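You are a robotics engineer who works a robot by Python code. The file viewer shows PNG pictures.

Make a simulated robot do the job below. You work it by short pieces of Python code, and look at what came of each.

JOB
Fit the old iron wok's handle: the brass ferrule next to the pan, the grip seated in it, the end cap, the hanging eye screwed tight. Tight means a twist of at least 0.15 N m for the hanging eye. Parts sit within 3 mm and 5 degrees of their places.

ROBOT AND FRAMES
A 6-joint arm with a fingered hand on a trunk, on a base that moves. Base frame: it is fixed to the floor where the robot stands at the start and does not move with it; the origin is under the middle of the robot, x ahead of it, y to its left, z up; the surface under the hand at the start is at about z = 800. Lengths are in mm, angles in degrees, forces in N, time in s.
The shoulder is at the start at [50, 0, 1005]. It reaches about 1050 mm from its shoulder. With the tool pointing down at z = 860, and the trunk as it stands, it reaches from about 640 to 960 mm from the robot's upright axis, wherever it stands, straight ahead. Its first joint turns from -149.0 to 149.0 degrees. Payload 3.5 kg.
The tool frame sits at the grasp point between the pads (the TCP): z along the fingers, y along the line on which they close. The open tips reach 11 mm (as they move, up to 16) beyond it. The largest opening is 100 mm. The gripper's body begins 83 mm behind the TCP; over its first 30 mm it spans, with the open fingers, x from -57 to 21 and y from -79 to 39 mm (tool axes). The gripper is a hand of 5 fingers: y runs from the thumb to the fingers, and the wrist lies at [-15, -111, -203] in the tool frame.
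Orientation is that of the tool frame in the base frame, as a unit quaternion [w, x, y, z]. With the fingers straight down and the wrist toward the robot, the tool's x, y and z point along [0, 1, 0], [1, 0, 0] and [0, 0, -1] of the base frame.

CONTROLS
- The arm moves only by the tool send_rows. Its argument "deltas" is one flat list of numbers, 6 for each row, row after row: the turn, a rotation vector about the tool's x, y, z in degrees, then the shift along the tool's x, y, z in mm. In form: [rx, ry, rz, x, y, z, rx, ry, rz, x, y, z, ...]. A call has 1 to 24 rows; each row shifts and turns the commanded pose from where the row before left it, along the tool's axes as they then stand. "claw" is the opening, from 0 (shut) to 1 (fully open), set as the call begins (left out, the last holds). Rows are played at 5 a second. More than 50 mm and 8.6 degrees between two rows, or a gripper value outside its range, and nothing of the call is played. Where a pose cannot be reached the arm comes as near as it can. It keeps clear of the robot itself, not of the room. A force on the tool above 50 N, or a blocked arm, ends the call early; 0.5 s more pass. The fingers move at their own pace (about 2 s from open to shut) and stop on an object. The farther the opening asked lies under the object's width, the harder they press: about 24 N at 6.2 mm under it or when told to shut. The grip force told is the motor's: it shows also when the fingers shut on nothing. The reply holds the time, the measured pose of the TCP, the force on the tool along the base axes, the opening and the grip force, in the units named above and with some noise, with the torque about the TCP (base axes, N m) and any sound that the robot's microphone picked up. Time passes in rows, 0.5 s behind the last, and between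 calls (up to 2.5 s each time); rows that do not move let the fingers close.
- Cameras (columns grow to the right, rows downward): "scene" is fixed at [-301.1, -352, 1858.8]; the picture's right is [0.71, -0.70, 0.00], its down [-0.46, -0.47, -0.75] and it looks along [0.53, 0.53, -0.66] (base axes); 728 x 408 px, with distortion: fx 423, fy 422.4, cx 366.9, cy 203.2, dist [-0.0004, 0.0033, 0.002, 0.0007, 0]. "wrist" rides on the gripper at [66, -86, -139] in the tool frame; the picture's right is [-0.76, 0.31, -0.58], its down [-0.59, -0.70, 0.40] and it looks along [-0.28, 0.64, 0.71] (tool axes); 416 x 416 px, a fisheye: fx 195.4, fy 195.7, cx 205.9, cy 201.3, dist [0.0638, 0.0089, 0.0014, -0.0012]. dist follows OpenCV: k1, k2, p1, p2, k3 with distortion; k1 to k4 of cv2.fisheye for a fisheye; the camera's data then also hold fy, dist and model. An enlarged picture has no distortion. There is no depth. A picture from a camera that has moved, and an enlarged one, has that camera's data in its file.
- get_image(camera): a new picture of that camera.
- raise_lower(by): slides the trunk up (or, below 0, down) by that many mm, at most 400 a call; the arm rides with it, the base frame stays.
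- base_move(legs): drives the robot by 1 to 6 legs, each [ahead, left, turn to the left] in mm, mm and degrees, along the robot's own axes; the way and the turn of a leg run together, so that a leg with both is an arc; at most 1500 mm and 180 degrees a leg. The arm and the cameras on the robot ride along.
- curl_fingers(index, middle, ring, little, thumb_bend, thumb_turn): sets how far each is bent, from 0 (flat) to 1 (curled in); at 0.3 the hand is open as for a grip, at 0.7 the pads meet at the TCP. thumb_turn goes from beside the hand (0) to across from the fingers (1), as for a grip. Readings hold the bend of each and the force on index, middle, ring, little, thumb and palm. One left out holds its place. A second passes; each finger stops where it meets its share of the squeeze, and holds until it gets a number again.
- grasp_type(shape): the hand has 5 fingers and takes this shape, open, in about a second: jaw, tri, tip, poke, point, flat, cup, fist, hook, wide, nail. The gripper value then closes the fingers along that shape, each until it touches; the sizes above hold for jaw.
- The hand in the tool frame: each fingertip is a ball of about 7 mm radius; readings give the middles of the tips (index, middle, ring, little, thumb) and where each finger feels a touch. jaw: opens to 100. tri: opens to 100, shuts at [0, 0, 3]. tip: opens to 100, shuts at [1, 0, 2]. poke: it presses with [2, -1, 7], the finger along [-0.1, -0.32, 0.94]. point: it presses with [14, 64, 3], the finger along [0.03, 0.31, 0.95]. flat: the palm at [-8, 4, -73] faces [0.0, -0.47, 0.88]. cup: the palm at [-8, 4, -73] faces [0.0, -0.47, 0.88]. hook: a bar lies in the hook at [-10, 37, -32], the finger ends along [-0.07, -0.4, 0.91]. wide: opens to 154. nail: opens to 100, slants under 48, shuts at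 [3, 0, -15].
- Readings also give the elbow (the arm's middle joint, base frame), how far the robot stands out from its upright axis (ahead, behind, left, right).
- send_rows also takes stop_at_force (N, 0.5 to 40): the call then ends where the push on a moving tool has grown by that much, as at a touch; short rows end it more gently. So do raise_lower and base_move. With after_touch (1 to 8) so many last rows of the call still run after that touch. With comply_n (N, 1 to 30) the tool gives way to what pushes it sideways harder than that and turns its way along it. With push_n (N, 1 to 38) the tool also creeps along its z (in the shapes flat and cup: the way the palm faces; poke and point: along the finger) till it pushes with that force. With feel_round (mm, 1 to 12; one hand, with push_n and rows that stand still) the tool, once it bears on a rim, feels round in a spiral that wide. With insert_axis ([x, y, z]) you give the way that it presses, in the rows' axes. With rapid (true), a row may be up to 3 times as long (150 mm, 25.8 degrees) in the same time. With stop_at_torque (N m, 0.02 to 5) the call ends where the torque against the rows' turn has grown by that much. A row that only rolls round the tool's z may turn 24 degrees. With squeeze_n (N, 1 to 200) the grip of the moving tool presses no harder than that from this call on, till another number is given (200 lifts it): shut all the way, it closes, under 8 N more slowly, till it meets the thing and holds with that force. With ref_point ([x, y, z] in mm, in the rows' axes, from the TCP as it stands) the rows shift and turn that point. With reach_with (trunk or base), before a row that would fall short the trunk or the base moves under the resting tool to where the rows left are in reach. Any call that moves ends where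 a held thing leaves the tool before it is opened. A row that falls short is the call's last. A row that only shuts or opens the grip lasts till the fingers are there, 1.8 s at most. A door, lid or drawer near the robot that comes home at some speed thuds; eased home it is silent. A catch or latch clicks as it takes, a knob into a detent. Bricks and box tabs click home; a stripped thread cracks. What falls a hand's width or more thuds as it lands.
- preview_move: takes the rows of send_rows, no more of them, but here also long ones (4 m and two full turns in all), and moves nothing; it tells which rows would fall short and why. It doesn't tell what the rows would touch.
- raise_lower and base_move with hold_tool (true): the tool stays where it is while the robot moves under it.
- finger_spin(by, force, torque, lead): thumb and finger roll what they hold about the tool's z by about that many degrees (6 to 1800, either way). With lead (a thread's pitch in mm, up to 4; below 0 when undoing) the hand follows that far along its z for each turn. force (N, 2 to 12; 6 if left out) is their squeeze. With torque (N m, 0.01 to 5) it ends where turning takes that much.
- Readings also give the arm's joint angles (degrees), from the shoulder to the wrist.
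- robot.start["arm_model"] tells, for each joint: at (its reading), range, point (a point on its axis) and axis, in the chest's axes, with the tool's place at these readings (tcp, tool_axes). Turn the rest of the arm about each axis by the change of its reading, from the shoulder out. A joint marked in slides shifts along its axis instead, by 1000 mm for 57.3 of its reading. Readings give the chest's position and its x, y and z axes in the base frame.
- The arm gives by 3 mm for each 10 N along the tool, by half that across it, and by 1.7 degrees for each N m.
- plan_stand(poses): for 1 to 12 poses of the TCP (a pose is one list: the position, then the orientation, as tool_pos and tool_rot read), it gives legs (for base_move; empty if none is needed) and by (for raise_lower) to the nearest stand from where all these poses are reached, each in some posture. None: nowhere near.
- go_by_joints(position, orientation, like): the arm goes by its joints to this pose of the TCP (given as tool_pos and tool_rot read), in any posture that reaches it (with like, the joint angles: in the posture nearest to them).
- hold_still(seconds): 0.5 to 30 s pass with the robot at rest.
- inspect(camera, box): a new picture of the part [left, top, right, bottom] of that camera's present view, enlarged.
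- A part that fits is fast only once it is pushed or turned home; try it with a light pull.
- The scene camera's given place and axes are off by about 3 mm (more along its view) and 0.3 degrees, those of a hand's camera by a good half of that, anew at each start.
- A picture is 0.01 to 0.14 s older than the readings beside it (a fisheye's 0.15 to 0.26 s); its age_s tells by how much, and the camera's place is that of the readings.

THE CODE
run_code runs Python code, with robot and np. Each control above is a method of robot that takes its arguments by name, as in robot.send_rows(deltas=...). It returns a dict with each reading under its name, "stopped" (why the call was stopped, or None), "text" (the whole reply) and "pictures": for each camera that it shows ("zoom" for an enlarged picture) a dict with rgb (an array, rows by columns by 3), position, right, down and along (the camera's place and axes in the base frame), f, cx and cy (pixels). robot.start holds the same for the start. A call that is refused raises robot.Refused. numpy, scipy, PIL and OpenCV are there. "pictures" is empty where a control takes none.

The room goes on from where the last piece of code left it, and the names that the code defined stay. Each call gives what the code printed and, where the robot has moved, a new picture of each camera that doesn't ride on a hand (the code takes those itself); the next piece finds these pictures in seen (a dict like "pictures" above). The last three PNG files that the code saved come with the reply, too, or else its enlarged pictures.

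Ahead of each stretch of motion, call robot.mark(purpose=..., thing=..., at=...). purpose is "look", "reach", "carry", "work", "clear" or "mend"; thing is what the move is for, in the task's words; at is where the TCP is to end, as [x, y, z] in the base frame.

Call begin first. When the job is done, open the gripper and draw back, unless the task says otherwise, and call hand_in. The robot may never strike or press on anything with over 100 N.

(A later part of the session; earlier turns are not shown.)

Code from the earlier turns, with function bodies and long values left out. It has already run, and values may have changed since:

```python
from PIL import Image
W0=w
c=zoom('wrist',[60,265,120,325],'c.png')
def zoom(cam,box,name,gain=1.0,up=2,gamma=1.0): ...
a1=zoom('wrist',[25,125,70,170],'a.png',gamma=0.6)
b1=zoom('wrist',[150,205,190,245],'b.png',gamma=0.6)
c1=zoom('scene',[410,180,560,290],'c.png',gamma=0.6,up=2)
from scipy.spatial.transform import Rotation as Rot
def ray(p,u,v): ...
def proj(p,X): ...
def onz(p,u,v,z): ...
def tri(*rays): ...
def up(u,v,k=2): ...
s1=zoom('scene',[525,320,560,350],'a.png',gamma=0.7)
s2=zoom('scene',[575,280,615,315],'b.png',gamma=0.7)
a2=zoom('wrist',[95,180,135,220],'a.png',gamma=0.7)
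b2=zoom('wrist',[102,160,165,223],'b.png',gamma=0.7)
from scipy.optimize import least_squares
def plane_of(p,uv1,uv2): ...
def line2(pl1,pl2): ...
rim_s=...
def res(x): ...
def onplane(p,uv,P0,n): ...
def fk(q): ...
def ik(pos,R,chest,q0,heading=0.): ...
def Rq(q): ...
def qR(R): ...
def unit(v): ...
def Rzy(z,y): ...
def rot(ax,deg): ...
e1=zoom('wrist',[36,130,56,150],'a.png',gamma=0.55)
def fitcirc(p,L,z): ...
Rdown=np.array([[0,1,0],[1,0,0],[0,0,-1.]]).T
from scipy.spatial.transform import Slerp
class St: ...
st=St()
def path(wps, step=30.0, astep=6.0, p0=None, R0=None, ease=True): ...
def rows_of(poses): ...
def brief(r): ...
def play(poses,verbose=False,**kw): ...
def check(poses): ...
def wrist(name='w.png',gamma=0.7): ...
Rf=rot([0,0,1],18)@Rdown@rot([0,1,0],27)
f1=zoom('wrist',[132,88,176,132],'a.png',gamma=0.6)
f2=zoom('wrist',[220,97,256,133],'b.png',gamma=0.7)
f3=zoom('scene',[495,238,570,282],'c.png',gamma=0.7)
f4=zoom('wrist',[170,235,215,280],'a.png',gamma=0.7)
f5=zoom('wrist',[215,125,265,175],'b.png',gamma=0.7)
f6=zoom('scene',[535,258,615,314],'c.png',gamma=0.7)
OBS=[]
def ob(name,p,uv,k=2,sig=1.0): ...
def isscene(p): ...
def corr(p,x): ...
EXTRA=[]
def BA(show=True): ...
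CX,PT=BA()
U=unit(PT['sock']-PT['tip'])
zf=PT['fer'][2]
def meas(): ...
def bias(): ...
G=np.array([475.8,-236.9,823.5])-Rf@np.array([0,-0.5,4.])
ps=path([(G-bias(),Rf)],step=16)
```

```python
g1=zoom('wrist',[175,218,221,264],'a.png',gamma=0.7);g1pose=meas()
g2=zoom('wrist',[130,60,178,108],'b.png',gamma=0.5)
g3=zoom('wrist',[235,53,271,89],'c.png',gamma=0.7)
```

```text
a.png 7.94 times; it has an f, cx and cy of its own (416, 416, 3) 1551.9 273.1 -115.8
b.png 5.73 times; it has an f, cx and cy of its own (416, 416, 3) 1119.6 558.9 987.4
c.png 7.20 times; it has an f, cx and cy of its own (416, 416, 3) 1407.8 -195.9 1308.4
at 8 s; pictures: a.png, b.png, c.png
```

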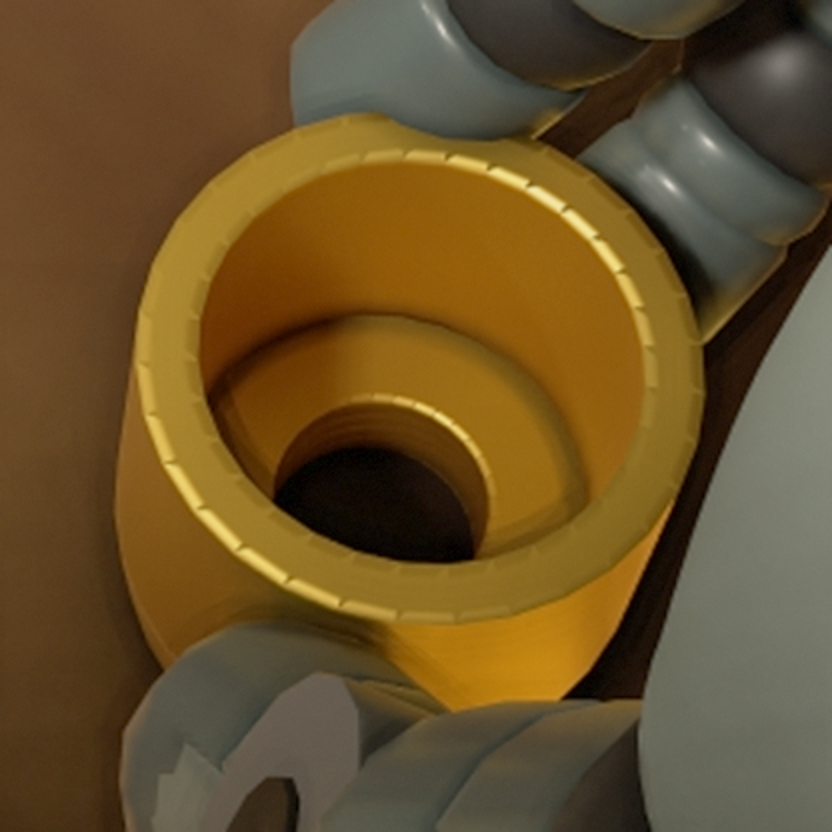

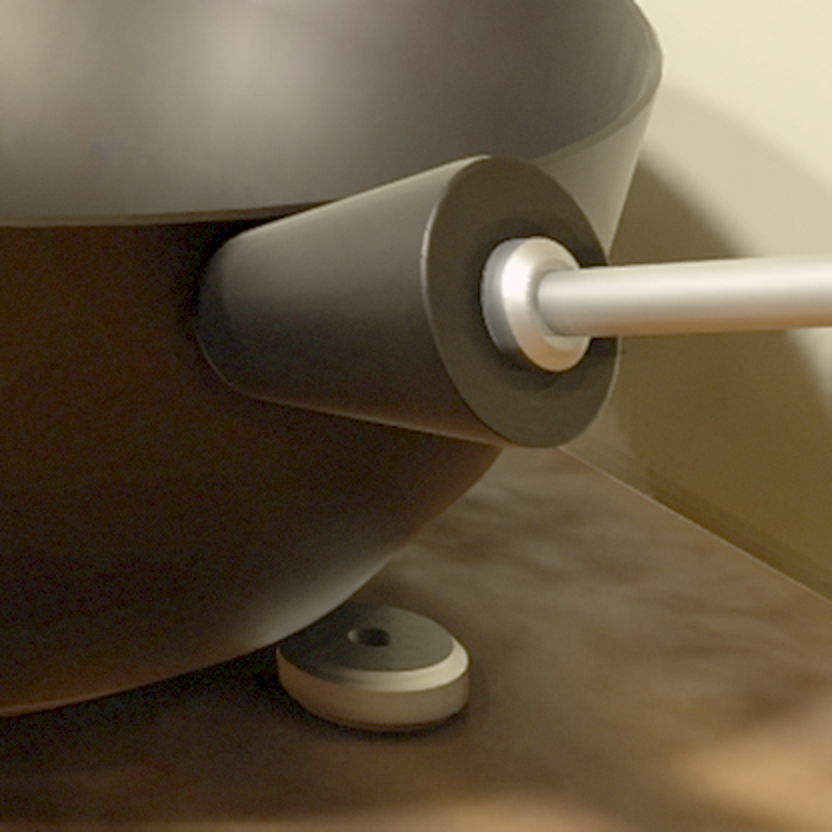

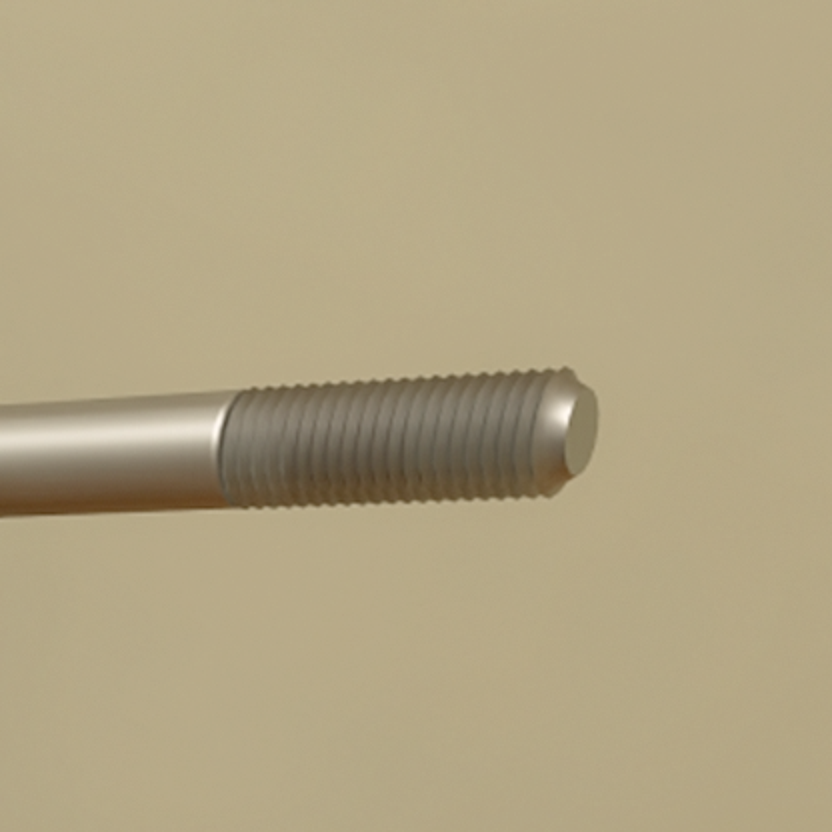

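```python
g4=zoom('wrist',[220,95,305,180],'a.png',gamma=0.7)
g5=zoom('wrist',[298,148,336,186],'b.png',gamma=0.7)
g6=zoom('wrist',[35,35,180,125],'c.png',gamma=0.5)
```

```text
a.png 4.02 times; it has an f, cx and cy of its own (416, 416, 3) 786.0 -54.9 501.5
b.png 7.85 times; it has an f, cx and cy of its own (416, 416, 3) 1534.1 -771.0 514.8
c.png 1.60 times; it has an f, cx and cy of its own (416, 416, 3) 313.6 459.4 495.1
at 8 s; pictures: a.png, b.png, c.png
```

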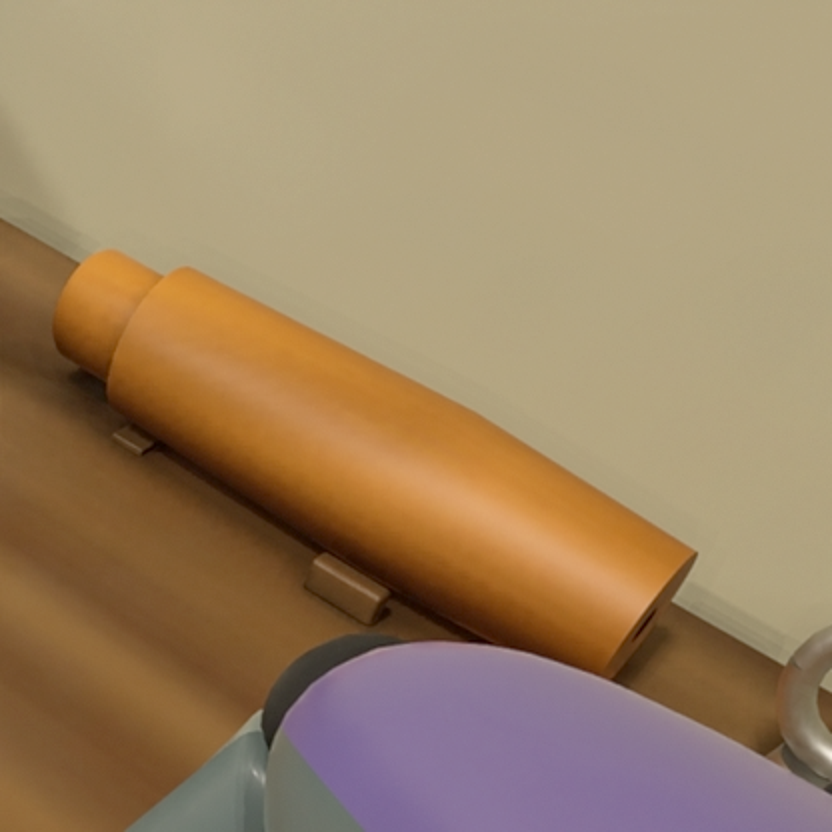

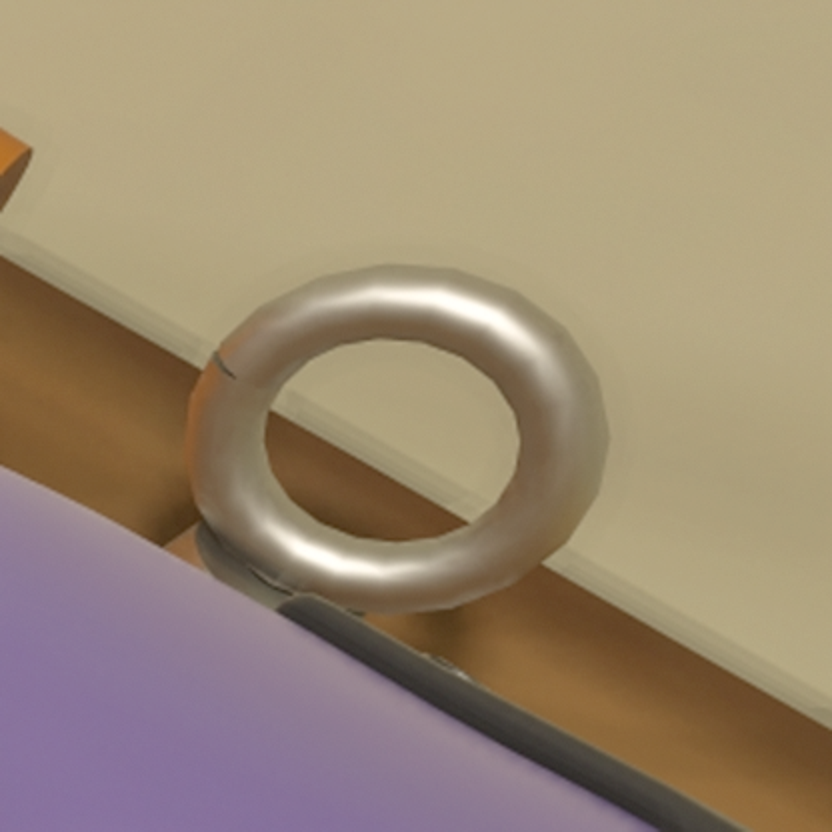

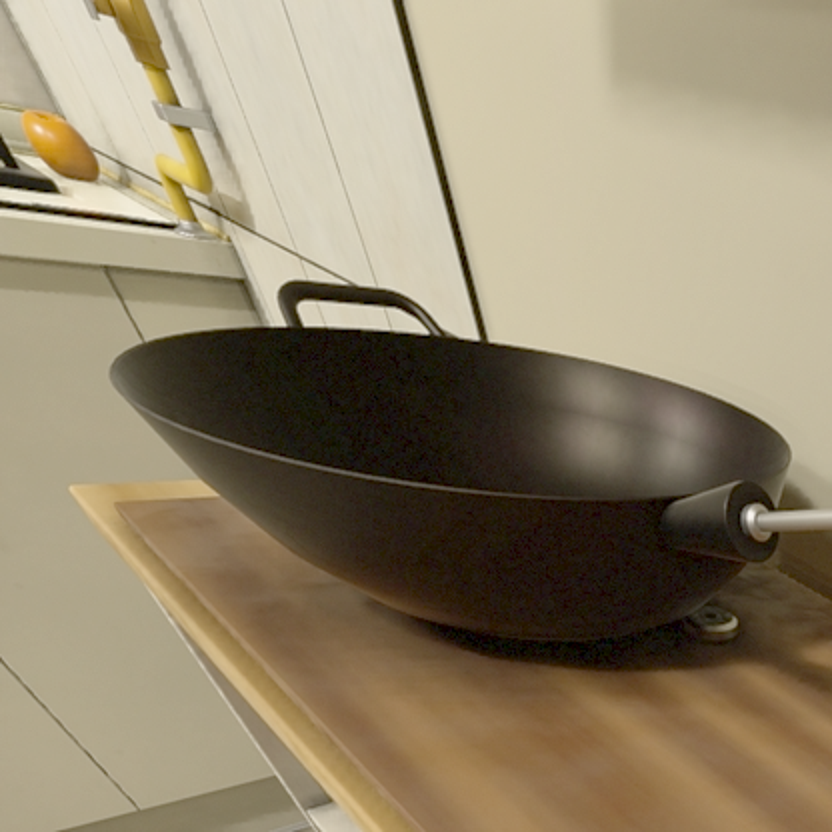

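```python
ob('tip',g3,(582,430));ob('sock',g2,(520,301));ob('cap',g2,(369,637));ob('ch1',g4,(114,436));ob('ch2',g4,(139,454));ob('eye',g5,(393,440),sig=1.5);ob('gend',g4,(645,626),sig=1.5)
CX,PT=BA()
U=unit(PT['sock']-PT['tip']);print(U,np.linalg.norm(PT['sock']-PT['tip']),np.degrees(np.arcsin(-U[2])),np.degrees(np.arctan2(U[0],U[1])))
def basis(a):
    e1=unit(np.cross(a,[0.3,0.5,0.8] if abs(a@[0.3,0.5,0.8])<0.9 else [1,0,0]));return e1,np.cross(a,e1)
def circ_res(p,L,c,a,rad,k=2):
    e1,e2=basis(a);t=np.linspace(0,2*np.pi,361)
    Q=proj(p,c+rad*(np.outer(np.cos(t),e1)+np.outer(np.sin(t),e2)));cen=Q.mean(0);out=[]
    for uv in L:
        x=np.array(up(*uv,k));i=np.argmin(((Q[:-1]-x)**2).sum(1));d=unit(Q[i+1]-Q[i-1 if i else -2]);n=np.array([d[1],-d[0]])
        if n@(Q[i]-cen)<0:n=-n
        out.append((x-Q[i])@n)
    return out
def fit_lathe(circs,c0,a0,prior=None,show=True):
    e1,e2=basis(a0)
    def un(x): return c0+x[:3],unit(a0+x[3]*e1/100+x[4]*e2/100)
    def res(x):
        c,a=un(x);out=[]
        for p,L,s,rad in circs: out+=circ_res(corr(p,CX),L,c+s*a,a,rad)
        if prior: out+=list(prior(c,a))
        return out
    f=least_squares(res,np.zeros(5),diff_step=None,x_scale=1.0,jac='3-point');c,a=un(f.x)
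    if show: print('fit',c,a,'rms',np.sqrt(np.mean(f.fun**2)))
    return c,a
fc,fa=fit_lathe([(g1,[(136,350),(152,258),(215,175),(300,127),(600,177),(670,262),(702,370),(688,470),(630,555),(545,606),(450,623),(340,608),(240,555),(165,470)],0,15.66),
 (g1,[(201,340),(222,260),(290,195),(400,163),(500,180),(590,245),(640,335),(640,420),(590,505),(510,552),(430,563),(320,535),(240,465)],0,12.13),
 (g1,[(275,480),(300,432),(350,406),(410,408),(460,445),(487,500),(483,540)],18,6.3)],np.array([475.8,-237,833.]),np.array([0,0,-1.]))
pm,Rm=g1pose;Fc=Rm.T@(fc-pm);Fa=Rm.T@fa;print('in tool',Fc,Fa,Fc+9*Fa)
# wok: rim and underside
rim2=[(g6,uv) for uv in [(110,372),(130,348),(200,331),(280,326),(400,333),(520,347),(650,375),(740,408),(790,455),(125,396),(200,437),(300,465),(420,486),(560,499),(660,500)]]+[(c1,uv) for uv in rim_s]+[(g2,uv) for uv in [(3,226),(150,225),(640,8),(663,60),(650,103),(600,145)]]
def res(x): return sum([circ_res(corr(p,CX),[uv],x[:3],np.array([0,0,1.]),x[3]) for p,uv in rim2],[])
f=least_squares(res,[629,137,890,139]);print('rim',f.x,np.array(res(f.x)).round(1));WC=f.x
sil=[(g2,uv) for uv in [(640,155),(612,250),(498,455),(440,512),(400,550),(340,605),(280,642),(200,668),(100,697),(3,714)]]+[(g6,uv) for uv in [(150,428),(200,478),(250,520),(300,557),(350,585),(400,609),(450,626),(500,637),(560,641),(620,636)]]
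for z in range(810,892,4):
    print(z,[round(min(np.linalg.norm(onz(corr(p,CX),*up(*uv),z)[:2]-WC[:2]) for p,uv in sil if p is pp),1) for pp in (g2,g6)])
print('cap r',np.linalg.norm(PT['cap'][:2]-WC[:2]))
for z in (807,808,809,810):print(z,fitcirc(corr(g2,CX),[(280,682),(300,706),(340,724),(390,730),(440,722),(466,702)],z))
```

```text
cam [ 0.91  0.24  0.3  -0.11  0.    0.33 -3.51 -1.04 -6.13  0.04  0.    0.34] 
 sd [1.08 1.31 0.62 0.1  0.11 0.1  2.23 2.23 2.37 0.11 0.11 0.12] cost 23.5815815308606
cap [670.17  47.81 813.53] [1.92 1.32 1.36] [0.53, 0.47, 0.43]
ch1 [ 692.87 -152.44  806.55] [1.77 1.15 1.3 ] [0.13, 0.52, 0.17, 0.42]
ch2 [ 692.68 -159.65  805.77] [1.77 1.16 1.3 ] [0.28, 0.31, 0.11, 0.36]
eye [ 683.63 -305.39  835.5 ] [1.82 1.26 1.38] [0.23, 0.34, 0.07]
fer [ 476.33 -236.52  830.41] [1.44 1.06 1.23] [0.28, 0.24, 0.06]
gend [ 693.13 -265.77  823.  ] [1.99 1.22 1.47] [0.19, 0.29, 0.12]
sock [611.38 -50.41 895.08] [1.59 1.02 1.09] [0.12, 0.5, 0.19, 0.53]
tip [ 596.51 -203.31  944.61] [1.45 1.03 1.06] [0.06, 0.38, 0.21, 0.24]
[ 0.09  0.95 -0.31] 161.41603135057682 17.870661147612612 5.553782793026548
fit [ 476.34 -236.54  830.57] [-0.01 -0.   -1.  ] rms 0.8266921756469546
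in tool [ 2.79 -0.72 -1.35] [-0.45 -0.01  0.89] [-1.28 -0.83  6.68]
rim [632.28 141.19 887.3  140.83] [ 1.8  2.   1.   0.7 -0.7 -0.3 -0.2 -0.5 -0.8  0.   0.3 -0.3 -0.8 -0.7  0.1 -0.9  0.5 -0.1 -0.4 -0.7 -2.5 -0.6 -0.9 -1.7 -1.1 -0.3 -1.4 -1.5 -1.1
 -0.  -1.3  0.2  1.6  2.3]
810 [np.float64(83.8), np.float64(84.5)]
814 [np.float64(90.9), np.float64(91.7)]
818 [np.float64(97.7), np.float64(97.0)]
822 [np.float64(101.5), np.float64(102.2)]
826 [np.float64(105.4), np.float64(106.0)]
830 [np.float64(109.4), np.float64(110.7)]
834 [np.float64(113.6), np.float64(114.9)]
838 [np.float64(117.5), np.float64(118.1)]
842 [np.float64(121.1), np.float64(122.4)]
846 [np.float64(125.8), np.float64(123.8)]
850 [np.float64(131.3), np.float64(126.0)]
854 [np.float64(136.0), np.float64(129.5)]
858 [np.float64(133.7), np.float64(132.0)]
862 [np.float64(133.1), np.float64(132.8)]
866 [np.float64(134.2), np.float64(135.3)]
870 [np.float64(137.0), np.float64(139.3)]
874 [np.float64(137.5), np.float64(138.5)]
878 [np.float64(138.2), np.float64(139.2)]
882 [np.float64(140.9), np.float64(141.9)]
886 [np.float64(145.5), np.float64(146.5)]
890 [np.float64(151.9), np.float64(152.9)]
cap r 100.77312470999587
807 (array([667.21,  44.06]), np.float64(14.687001795815116), np.float64(0.17520082288421718))
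808 (array([665.67,  42.26]), np.float64(14.602585152569416), np.float64(0.17419381916980603))
809 (array([664.13,  40.46]), np.float64(14.518168509335322), np.float64(0.1731868154552586))
810 (array([662.59,  38.66]), np.float64(14.43375186613873), np.float64(0.17217981174058922))
at 8 s; pictures: none, as the robot has not moved
```

```python
def key(p): return tuple(np.round(p['position'],1))
LOOSE={key(f1):(1.2,0.25)}
STAND={}
def corr(p,x,S=None):
    S=STAND if S is None else S
    q=dict(p);M=np.stack([p['right'],p['down'],p['along']],1)
    U_,_,Vt=np.linalg.svd(M);M=U_@Vt
    d=x[6:12] if isscene(p) else x[0:6]+S.get(key(p),np.zeros(6))
    q['position']=p['position']+M@d[:3];M=M@Rot.from_rotvec(np.radians(d[3:])).as_matrix()
    q['right'],q['down'],q['along']=M.T;return q
def BA(show=True):
    global STAND
    names=sorted(set(o[0] for o in OBS));ks=sorted(set(key(o[1]) for o in OBS if not isscene(o[1])));n0=12+6*len(ks)
    X0=np.concatenate([tri(*[ray(o[1],*o[2]) for o in OBS if o[0]==n])[0] for n in names])
    def res(x):
        out=[x[0:3]/1.5,x[3:6]/0.17,x[6:9]/[3,3,5],x[9:12]/0.3];S={k:x[12+6*i:18+6*i] for i,k in enumerate(ks)}
        for k in ks:
            s=LOOSE.get(k,(0.3,0.05));out+=[S[k][:3]/s[0],S[k][3:]/s[1]]
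        for n,p,uv,s in OBS:
            i=n0+3*names.index(n);X=x[i:i+3];o,d=ray(corr(p,x,S),*uv)
            out.append(np.cross(X-o,d)/(0.2*s))
        for fn in EXTRA: out.append(fn(x))
        return np.concatenate(out)
    f=least_squares(res,np.r_[np.zeros(n0),X0])
    cov=np.sqrt(np.diag(np.linalg.inv(f.jac.T@f.jac)))
    PT={n:f.x[n0+3*i:n0+3+3*i] for i,n in enumerate(names)};STAND={k:f.x[12+6*i:18+6*i] for i,k in enumerate(ks)}
    if show:
        print('cam',f.x[:12],'\n sd',cov[:12],'cost',f.cost)
        for k in ks: print([float(v) for v in k],STAND[k])
        for i,n in enumerate(names): print(n,PT[n],cov[n0+3*i:n0+3+3*i],[round(float(np.linalg.norm(np.cross(PT[n]-ray(corr(p,f.x),*uv)[0],ray(corr(p,f.x),*uv)[1]))),2) for m,p,uv,s in OBS if m==n])
    return f.x[:12],PT
CX,PT=BA()
U=unit(PT['sock']-PT['tip']);print(U,np.linalg.norm(PT['sock']-PT['tip']),np.degrees(np.arcsin(-U[2])),np.degrees(np.arctan2(U[0],U[1])))
pm,Rm=g1pose
print('cam in tool',Rm.T@(g1['position']-pm),Rm.T@g1['right'],Rm.T@g1['down'],Rm.T@g1['along'])
FERC=[(g1,[(136,350),(152,258),(215,175),(300,127),(600,177),(670,262),(702,370),(688,470),(630,555),(545,606),(450,623),(340,608),(240,555),(165,470)],0,15.66),
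 (g1,[(201,340),(222,260),(290,195),(400,163),(500,180),(590,245),(640,335),(640,420),(590,505),(510,552),(430,563),(320,535),(240,465)],0,12.13),
 (g1,[(275,480),(300,432),(350,406),(410,408),(460,445),(487,500),(483,540)],18,6.3)]
fc,fa=fit_lathe(FERC,np.array([475.8,-237,833.]),np.array([0,0,-1.]))
Fc=Rm.T@(fc-pm);Fa=Rm.T@fa;print('in tool',Fc,Fa,Fc+9*Fa)
```

```text
cam [ 0.33 -0.21 -0.33  0.05 -0.07  0.   -1.91  0.15 -3.21 -0.04 -0.12  0.02] 
 sd [1.18 1.31 1.01 0.11 0.12 0.13 2.26 2.22 3.08 0.11 0.11 0.14] cost 7.426098957736139
[396.3, -269.0, 1033.9] [-0.12 -0.04  0.63 -0.11  0.02 -0.04]
[398.8, -268.4, 981.2] [ 0.11 -0.07 -0.04  0.01  0.01  0.02]
[468.5, -212.0, 1202.2] [-0.09  0.07 -0.02 -0.01 -0.01 -0.02]
cap [666.18  46.69 815.95] [2.11 1.53 1.7 ] [0.05, 0.07, 0.05]
ch1 [ 690.42 -151.36  809.02] [1.96 1.29 1.65] [0.14, 0.15, 0.14, 0.21]
ch2 [ 690.28 -158.53  808.26] [1.95 1.29 1.66] [0.21, 0.11, 0.13, 0.21]
eye [ 682.46 -303.38  837.9 ] [1.94 1.39 1.68] [0.2, 0.43, 0.14]
fer [ 475.85 -236.13  832.11] [1.56 1.21 1.52] [0.17, 0.19, 0.05]
gend [ 691.44 -263.94  825.64] [2.07 1.35 1.74] [0.11, 0.1, 0.04]
sock [609.08 -49.96 896.33] [1.74 1.15 1.35] [0.06, 0.06, 0.15, 0.14]
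tip [ 595.29 -202.03  945.8 ] [1.57 1.14 1.3 ] [0.16, 0.03, 0.21, 0.04]
[ 0.09  0.95 -0.31] 160.50633793075423 17.949825870904196 5.1789031665271645
cam in tool [  65.21  -84.25 -138.62] [-0.76  0.31 -0.58] [-0.59 -0.7   0.4 ] [-0.28  0.64  0.72]
fit [ 476.28 -235.77  831.55] [-0.01 -0.   -1.  ] rms 0.8266235369179559
in tool [ 3.9  -0.53 -1.89] [-0.45 -0.01  0.89] [-0.18 -0.61  6.14]
at 8 s; pictures: none, as the robot has not moved
```

```python
f=least_squares(lambda x: sum([circ_res(corr(p,CX),[uv],x[:3],np.array([0,0,1.]),x[3]) for p,uv in rim2],[]),[629,137,890,139]);WC=f.x;print('rim',WC)
from scipy.interpolate import PchipInterpolator as PI
def dense(L):
    L=np.array(L,float);s=np.r_[0,np.cumsum(np.linalg.norm(np.diff(L,axis=0),axis=1))];return PI(s,L)(np.linspace(0,s[-1],120))
silA=dense([(498,455),(470,488),(440,514),(400,550),(370,580),(340,605),(310,625),(280,642),(240,656),(200,668),(150,684),(100,697),(50,707),(3,714)])
silB=dense([(115,388),(150,428),(200,478),(250,520),(300,557),(350,585),(400,609),(450,626),(500,637),(560,641),(620,636),(680,619)])
RA=[ray(corr(g2,CX),*up(*uv)) for uv in silA];RB=[ray(corr(g6,CX),*up(*uv)) for uv in silB]
def env(RR,z): return min(np.linalg.norm((o+d*(z-o[2])/d[2])[:2]-WC[:2]) for o,d in RR)
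for z in range(808,884,4): print(z,round(env(RA,z),1),round(env(RB,z),1))
print('cap r',np.linalg.norm(PT['cap'][:2]-WC[:2]),unit(PT['cap'][:2]-WC[:2]))
for z in (807,808,809,810):print(z,fitcirc(corr(g2,CX),[(280,682),(300,706),(340,724),(390,730),(440,722),(466,702)],z))
for z in (813,814,815):print(z,fitcirc(corr(g2,CX),[(278,652),(300,673),(340,688),(390,693),(440,686),(467,667)],z))
for z in (815,816):print(z,fitcirc(corr(g2,CX),[(298,647),(330,663),(380,670),(430,665),(454,648),(440,625),(400,608),(365,603)],z))
g7=zoom('wrist',[126,86,162,108],'a.png',gamma=0.4)
```

```text
rim [628.53 140.49 889.02 140.04]
808 74.5 74.7
812 82.9 83.5
816 90.1 90.6
820 96.8 96.2
824 100.7 100.9
828 104.7 105.3
832 108.8 109.7
836 113.1 113.8
840 116.8 117.3
844 120.4 120.2
848 124.9 122.8
852 130.5 125.3
856 136.8 127.8
860 143.9 130.0
864 151.7 132.1
868 159.9 133.9
872 168.6 135.6
876 177.7 137.0
880 187.2 138.4
cap r 101.06882565359153 [ 0.37 -0.93]
807 (array([667.75,  48.29]), np.float64(14.786639420577268), np.float64(0.18601303781874198))
808 (array([666.22,  46.47]), np.float64(14.702014359552713), np.float64(0.18494847106832812))
809 (array([664.68,  44.66]), np.float64(14.617389298569398), np.float64(0.1838839043177173))
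810 (array([663.14,  42.84]), np.float64(14.532764237574535), np.float64(0.1828193375672059))
813 (array([667.53,  47.82]), np.float64(15.095483822905923), np.float64(0.17463850174448345))
814 (array([665.94,  45.95]), np.float64(15.00601914296773), np.float64(0.17360349168063527))
815 (array([664.35,  44.07]), np.float64(14.91655446301883), np.float64(0.17256848161693453))
815 (array([668.29,  48.7 ]), np.float64(12.998981816794432), np.float64(0.2266952624126649))
816 (array([666.68,  46.79]), np.float64(12.92101811876426), np.float64(0.2253356173830552))
a.png 7.94 times; it has an f, cx and cy of its own (416, 416, 3) 1551.9 764.6 1138.5
at 8 s; pictures: a.png
```

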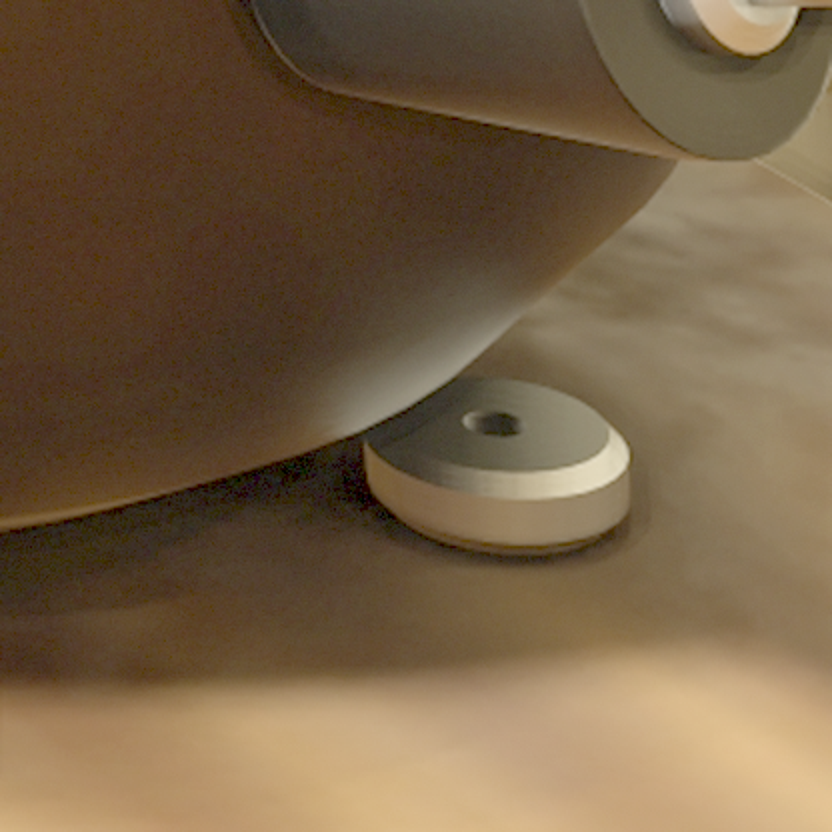

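```python
def frame():
    U=unit(PT['sock']-PT['tip']);E=unit(np.cross(U,[0,0,1]));W=np.cross(E,U);return U,E,W
U,E,W=frame();print(U,E,W)
def R_for(fa_tool,phi):
    # tool rotation that lays the part's axis (tool frame) on U, with tool y rolled phi from 'down' toward +E
    y=np.sin(np.radians(phi))*E-np.cos(np.radians(phi))*W
    return Rzy(U,y)@Rzy(fa_tool,np.array([0,1.,0])).T
Ri=R_for(Fa,60);Fb=Fc+24*Fa+np.array([0,-1.,0])
stand=PT['tip']-14*U-Ri@Fb;home=PT['sock']-Ri@Fb
print(stand,home)
for P_ in (stand,home): print(ik(P_,Ri,np.array([-140,0,1004.4]),st.r['joint angles']))
robot.mark(purpose='carry',thing='brass ferrule',at=[float(v) for v in home])
r=play(path([(st.p+[0,-4,40],st.R)],step=14))
r=robot.base_move(legs=[[-140,0,0]],hold_tool=True);print(r['text']);st.r=r;st.p,st.R=meas()
```

```text
[ 0.09  0.95 -0.31] [ 1.   -0.09  0.  ] [0.03 0.31 0.95]
[ 592.28 -235.72  953.54] [607.27 -70.39 899.76]
(array([ 37.5 ,  87.26,   0.  ,   9.89,  78.23, -75.73,  26.64]), np.float64(5.1957314295219566e-11))
(array([ 23.51,  81.67,   0.  ,   6.1 ,  80.76, -61.02,  23.5 ]), np.float64(1.8441004762249985e-13))
t 9.2 stop None pos [477.5, -241.3, 869.0] F [-0.1, 0.6, -0.5] T [0.0, 0.04, 0.0] w 20.6 ff [6.8, 6.3, 0.0, 0.0, 13.5, 0.1] q [46.6, 94.3, 0.0, 2.2, 44.7, -97.0, -50.8]
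  err [-0.04  0.17  0.54] [-0.17  0.02 -0.07]
time: 12.5
tool_pos: [479.7, -241.7, 869.5]
tool_rot: [-0.189, 0.572, 0.786, 0.136]
wrist_force: [0.1, 0.4, -1.2]
torque: [0.02, -0.04, 0.0]
grip_width: 19.4
finger_force: 14.8
shape: tri
bend: [0.64, 0.65, 1.0, 1.0, 0.57, 1.0]
finger forces: [8.6, 6.9, 0.1, 0.0, 14.7, 0.0]
fingertips: [[8.2, 14.2, 4.8], [-9.7, 12.7, 4.2], [-23.1, -19.3, -55.0], [-32.1, -16.7, -62.7], [0.3, -24.1, 3.1]]
touch: [[7.8, 9.6, 2.3], [-8.0, 9.3, 3.6], -, -, [0.8, -19.5, 2.3]]
joint angles: [37.2, 93.6, 0.0, 8.1, 44.4, -90.0, -44.6]
elbow: [327.6, -315.6, 1038.0]
trunk travel left (down, up): [-500.0, 210.0]
robot x, y, heading: [-143.2, 0.1, -0.0]
stands out: [675.0, 331.0, 310.0, 440.0]
chest position: [-137.5, -0.7, 1005.5]
chest axes: [[1.0, -0.0016, -0.0004], [0.0016, 1.0, 0.0002], [0.0004, -0.0002, 1.0]]
at 13 s; pictures: scene
```

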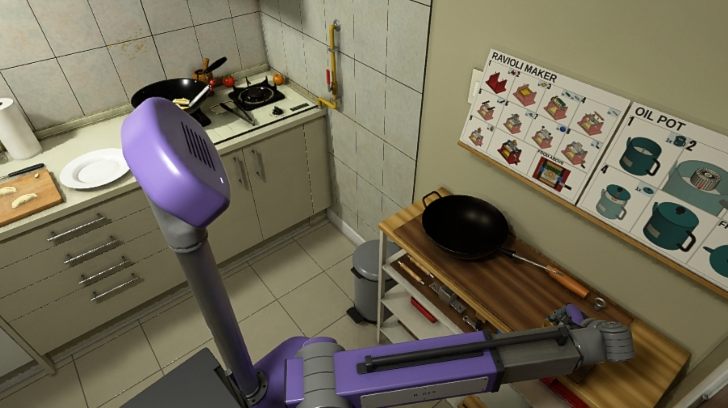

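```python
h1=zoom('wrist',[175,218,221,264],'a.png',gamma=0.7);h1pose=meas()
print(h1pose[1].T@(h1['position']-h1pose[0]))
```

```text
a.png 7.94 times; it has an f, cx and cy of its own (416, 416, 3) 1551.9 273.1 -115.8
[  65.74  -86.29 -140.34]
at 13 s; pictures: a.png
```

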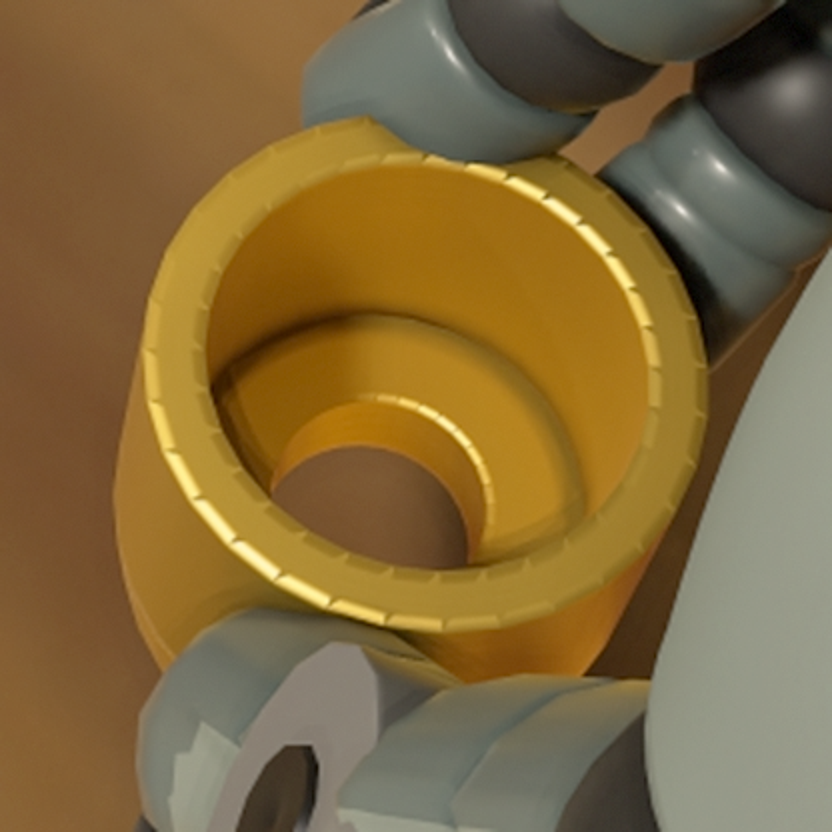

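```python
def still(t=0.5):
    r=robot.hold_still(seconds=t);st.r=r;return r
for i in range(2):
    r=still();p=robot.get_image(camera='wrist')['pictures']['wrist'];pm,Rm=meas()
    print(r['time'],pm,r['tool_rot'],p['position'],Rm.T@(p['position']-pm),r['chest position'])
print(h1['position'])
Mt=Rdown.T@np.stack([W0['right'],W0['down'],W0['along']],1)
def toolpose(p,off=np.array([66,-84.5,-138.7])):
    M=np.stack([p['right'],p['down'],p['along']],1)@Mt.T;u_,_,v_=np.linalg.svd(M);R=u_@v_
    return p['position']-R@off,R
FERC=[(h1,[(143,350),(160,260),(220,180),(300,128),(610,187),(677,270),(707,380),(692,475),(635,562),(550,613),(450,631),(345,615),(245,560),(170,475)],0,15.66),
 (h1,[(207,345),(228,263),(295,197),(400,165),(505,184),(597,250),(645,340),(645,425),(595,510),(515,558),(435,569),(325,540),(245,470)],0,12.13),
 (h1,[(272,482),(298,433),(350,405),(410,408),(460,445),(484,500),(480,545)],18,6.3)]
pm,Rm=toolpose(h1)
fc,fa=fit_lathe(FERC,pm+Rm@Fc,Rm@Fa)
print('in tool',Rm.T@(fc-pm),Rm.T@fa*100,'before',Fc,Fa*100)
```

```text
13.0 [ 479.8 -241.8  869.3] [-0.189, 0.572, 0.786, 0.136] [ 399.6 -273.  1024.4] [  65.74  -86.29 -140.34] [-137.2, -0.7, 1005.5]
13.5 [ 479.9 -241.8  869.3] [-0.189, 0.572, 0.786, 0.136] [ 399.6 -273.  1024.4] [  65.77  -86.38 -140.32] [-137.1, -0.7, 1005.5]
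[ 399.5 -272.9 1024.6]
fit [ 477.02 -240.55  874.8 ] [-0.01  0.02 -1.  ] rms 0.7854676324352015
in tool [ 4.39 -0.56 -2.12] [-43.08   0.16  90.24] before [ 3.9  -0.53 -1.89] [-45.3   -0.89  89.15]
at 14 s; pictures: scene
```

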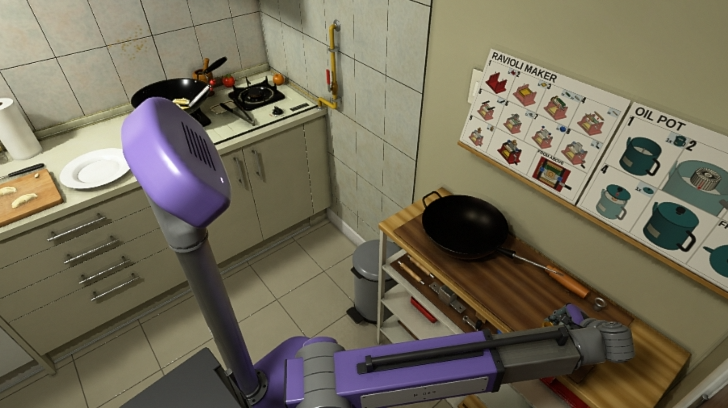

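```python
Fc=Rm.T@(fc-pm);Fa=Rm.T@fa
def camtool(): return toolpose(robot.get_image(camera='wrist')['pictures']['wrist'])
pc,Rc_=camtool();st.p,st.R=meas();OFF=pc-st.p;print('off',OFF)
Ri=R_for(Fa,60);Fb=Fc+24*Fa
stand=PT['tip']-14*U-Ri@Fb-OFF
def bez(p0,p1,p2,p3,Ra,Rb,n=12,rend=0.85):
    sl=Slerp([0,1],Rot.from_matrix([Ra,Rb]));out=[]
    for t in np.arange(1,n+1)/n:
        out.append(((1-t)**3*p0+3*t*(1-t)**2*p1+3*t*t*(1-t)*p2+t**3*p3,sl(min(1,t/rend)).as_matrix()))
    return out
ps=path(bez(st.p,st.p+[20,-20,50],stand-60*U-10*E,stand,st.R,Ri),step=25,astep=7)
check(ps)
r=play(ps+[ps[-1]]*2)
W3=wrist()
pc,Rc_=toolpose(W3);print('camera tool',pc,'target',stand+OFF,np.degrees(Rot.from_matrix(Rc_@Ri.T).as_rotvec()))
```

```text
off [-1.31 -1.51  1.43]
17 rows; qmin [ 37.48  87.38   0.     8.33  45.17 -93.13 -43.02] qmax [ 41.27  93.45   0.    11.54  77.26 -76.78  26.37] ok True
t 18.0 stop None pos [590.9, -232.9, 952.6] F [-0.5, 0.3, -0.9] T [-0.03, 0.02, -0.02] w 19.7 ff [7.5, 7.6, 0.0, 0.0, 13.6, 0.0] q [37.5, 87.6, 0.0, 9.8, 77.2, -76.7, 26.6]
  err [-1.65  0.82  0.48] [ 0.09  0.17 -0.29]
camera tool [ 590.62 -232.94  952.66] target [ 591.24 -235.23  953.55] [ 0.02  0.14 -0.38]
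at 18 s; pictures: scene, w.png
```

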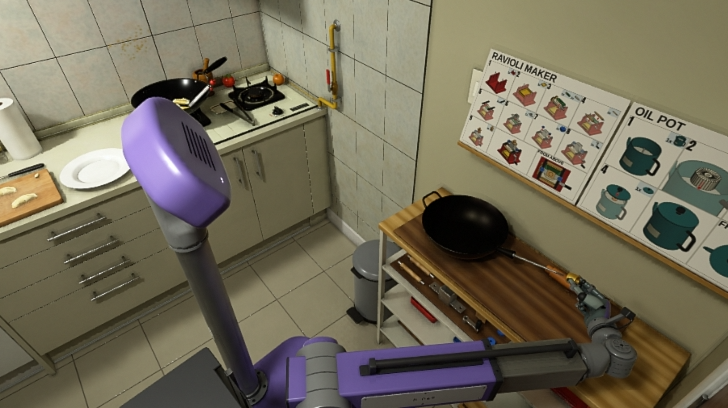

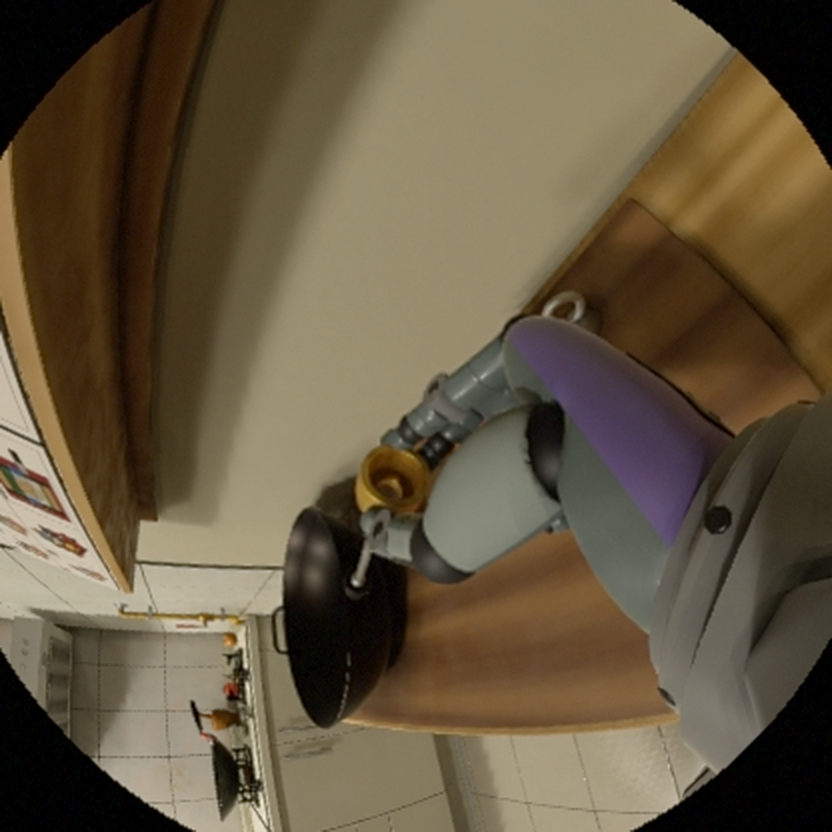

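```python
from PIL import ImageDraw
def overlay(p,name,circs=(),pts=(),k=2,gamma=0.7):
    im=Image.fromarray(((p['rgb']/255.)**gamma*255).astype(np.uint8));im=im.resize((im.width*k,im.height*k),Image.BICUBIC);d=ImageDraw.Draw(im);q=corr(p,CX)
    for c_,a_,rad,col in circs:
        e1_,e2_=basis(a_);t=np.linspace(0,2*np.pi,61)
        Q=(proj(q,c_+rad*(np.outer(np.cos(t),e1_)+np.outer(np.sin(t),e2_)))+0.5)*k-0.5
        for x,y in Q: d.ellipse([x-1,y-1,x+1,y+1],fill=col)
    for P_,col in pts:
        x,y=(proj(q,P_)[0]+0.5)*k-0.5;d.line([x-6,y,x+6,y],fill=col);d.line([x,y-6,x,y+6],fill=col)
    im.save(name)
i1=zoom('wrist',[175,218,221,264],'a.png');i2=zoom('wrist',[160,265,200,305],'b.png');i3=zoom('scene',[550,260,600,292],'c.png')
pc,Rc_=toolpose(i1);fc=pc+Rc_@Fc;fa=Rc_@Fa
C_=[(fc,fa,15.66,'red'),(fc+24*fa,fa,15,'red'),(fc+18*fa,fa,6.3,'red'),(PT['tip']+1*U,U,3,'cyan'),(PT['sock'],U,13,'cyan'),(PT['sock'],U,6,'cyan')]
overlay(i1,'a.png',C_);overlay(i2,'b.png',C_);overlay(i3,'c.png',C_)
d=fc+24*fa-PT['tip'];print('bottom rel tip U,E,W',d@U,d@E,d@W)
```

```text
a.png 7.94 times; it has an f, cx and cy of its own (416, 416, 3) 1551.9 273.1 -115.8
b.png 7.94 times; it has an f, cx and cy of its own (416, 416, 3) 1551.9 432.2 -504.7
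c.png 12.75 times; it has an f, cx and cy of its own (409, 728, 3) 5393.4 -2283.9 -720.8
bottom rel tip U,E,W -11.61437106702483 -0.6926960442996336 -0.1706673674795227
at 18 s; pictures: a.png, b.png, c.png
```

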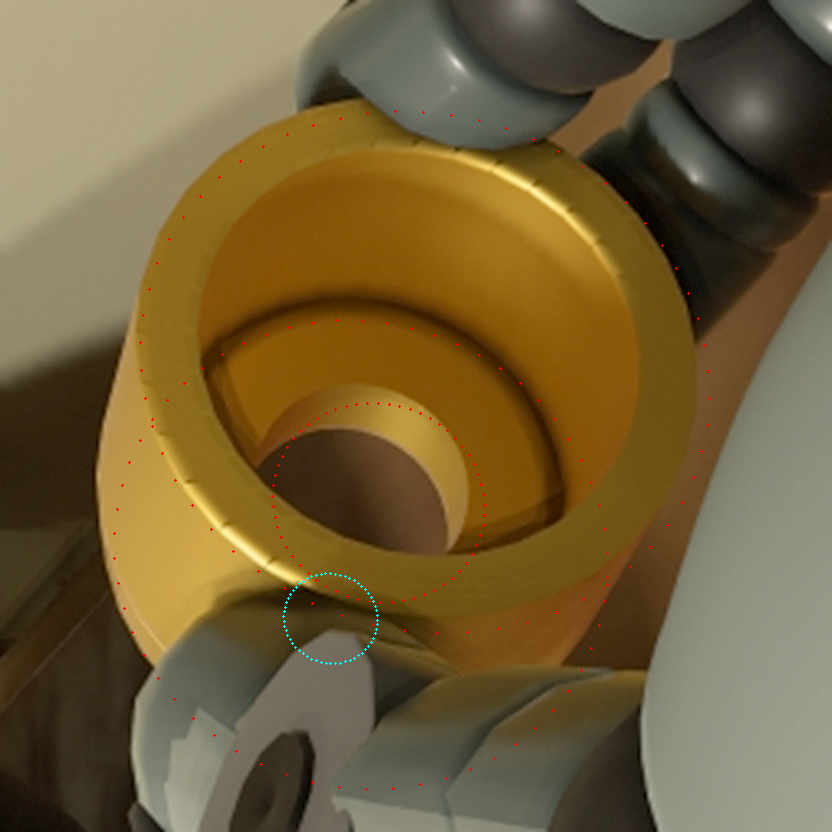

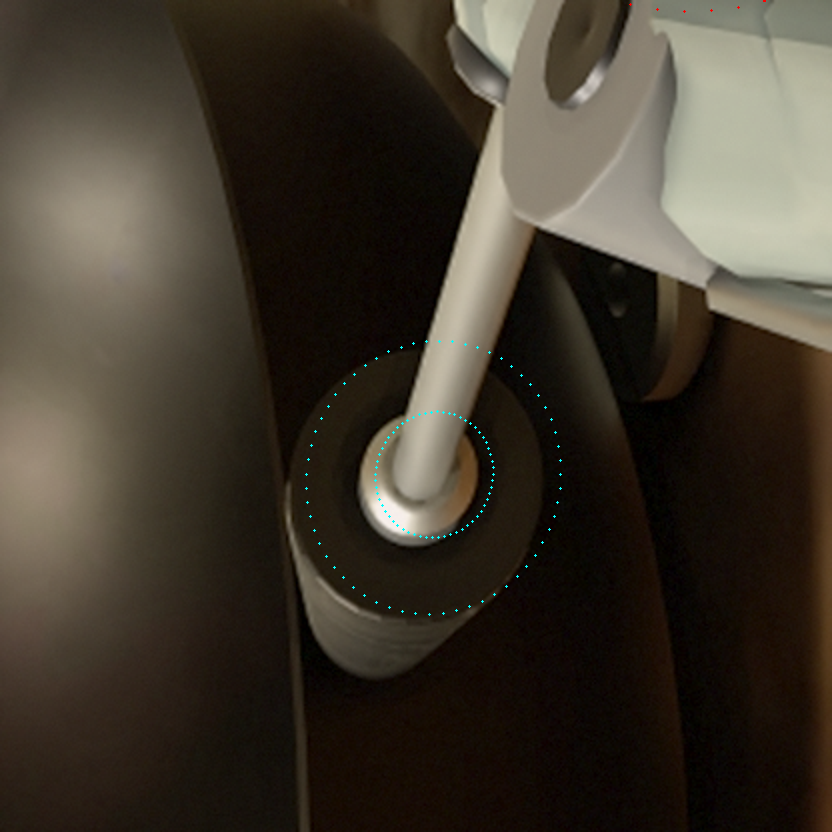

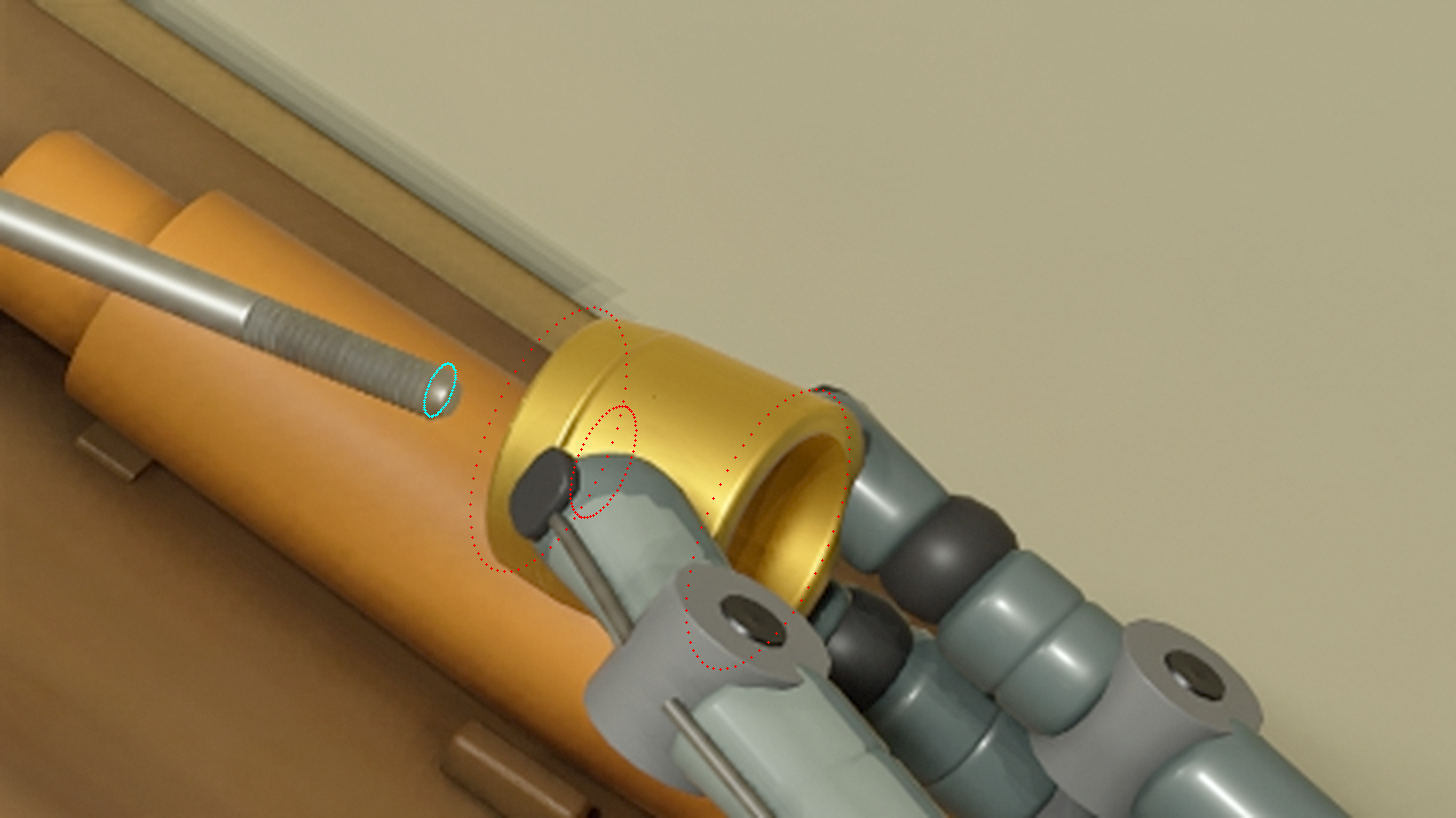

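```python
ob('sock',i2,(415,482));LOOSE[key(i2)]=(0.7,0.12)
ob('f2',i1,(417,359),sig=1);ob('f2',i3,(784,531),sig=2)
OBS.append(('cap',i2,up(617,290),3.))
CX,PT=BA();U,E,W=frame();print(U*100,np.linalg.norm(PT['sock']-PT['tip']))
FERC=[(i1,[(136,335),(152,245),(212,165),(292,113),(600,172),(667,255),(696,365),(682,460),(625,547),(540,598),(440,616),(335,601),(235,546),(162,460)],0,15.66),
 (i1,[(199,330),(220,248),(287,182),(392,150),(497,169),(587,235),(635,325),(635,410),(585,495),(505,543),(425,555),(315,526),(237,456)],0,12.13),
 (i1,[(258,462),(283,415),(335,387),(395,390),(445,427),(468,482),(462,530)],18,6.3)]
pc,Rc_=toolpose(i1)
fc,fa=fit_lathe(FERC,pc+Rc_@Fc,Rc_@Fa)
def rel(P): d=P-PT['tip'];return np.array([d@U,d@E,d@W])
print('top',rel(fc),'tri',rel(PT['f2']),'bottom',rel(fc+24*fa),'axis',fa@E*57.3,fa@W*57.3)
C_=[(fc,fa,15.66,'red'),(fc+24*fa,fa,14.5,'red'),(fc+18*fa,fa,6.3,'red'),(PT['tip']+1*U,U,3,'cyan'),(PT['sock'],U,13,'cyan'),(PT['sock'],U,6,'cyan')]
overlay(i2,'b.png',C_+[(PT['tip']+s*U,U,3,'lime') for s in (60,90,120)]);overlay(i3,'c.png',C_)
```

```text
cam [ 0.25 -1.17 -0.63  0.06 -0.04 -0.03 -2.09  0.31 -2.29 -0.   -0.1   0.  ] 
 sd [0.64 0.97 0.98 0.09 0.1  0.12 2.13 2.18 2.88 0.11 0.1  0.12] cost 10.099438472394695
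[396.3, -269.0, 1033.9] [-0.14 -0.08  0.71 -0.11  0.01 -0.03]
[398.8, -268.4, 981.2] [ 0.1  -0.11 -0.    0.02 -0.    0.03]
[468.5, -212.0, 1202.2] [-0.1   0.1  -0.05 -0.01 -0.02 -0.01]
[505.2, -358.6, 1040.1] [ 0.07 -0.18 -0.08 -0.01  0.09 -0.09]
cap [665.98  46.61 817.25] [1.68 1.38 1.08] [0.03, 0.15, 0.06, 0.47]
ch1 [ 690.55 -150.9   810.15] [1.57 0.93 1.08] [0.14, 0.15, 0.14, 0.22]
ch2 [ 690.42 -158.06  809.39] [1.56 0.92 1.09] [0.2, 0.12, 0.13, 0.2]
eye [ 682.65 -302.75  838.98] [1.55 0.87 1.22] [0.23, 0.48, 0.15]
f2 [ 592.19 -236.43  957.19] [1.51 0.93 0.87] [0.11, 0.44]
fer [ 476.31 -235.58  832.89] [1.19 0.87 1.16] [0.14, 0.15, 0.05]
gend [ 691.57 -263.36  826.76] [1.7  0.87 1.28] [0.1, 0.11, 0.05]
sock [609.33 -49.57 897.28] [1.39 0.92 0.78] [0.11, 0.02, 0.12, 0.18, 0.14]
tip [ 595.52 -201.49  946.71] [1.22 0.76 0.79] [0.15, 0.03, 0.23, 0.06]
[  8.61  94.74 -30.82] 160.35293101599578
fit [ 592.87 -236.83  956.92] [ 0.11  0.95 -0.29] rms 0.9560284422909677
top [-36.86   0.56  -1.21] tri [-36.62  -0.15  -0.84] bottom [-12.87   1.13  -0.87] axis 1.3765881831241402 0.8076780292320136
at 18 s; pictures: b.png, c.png
```

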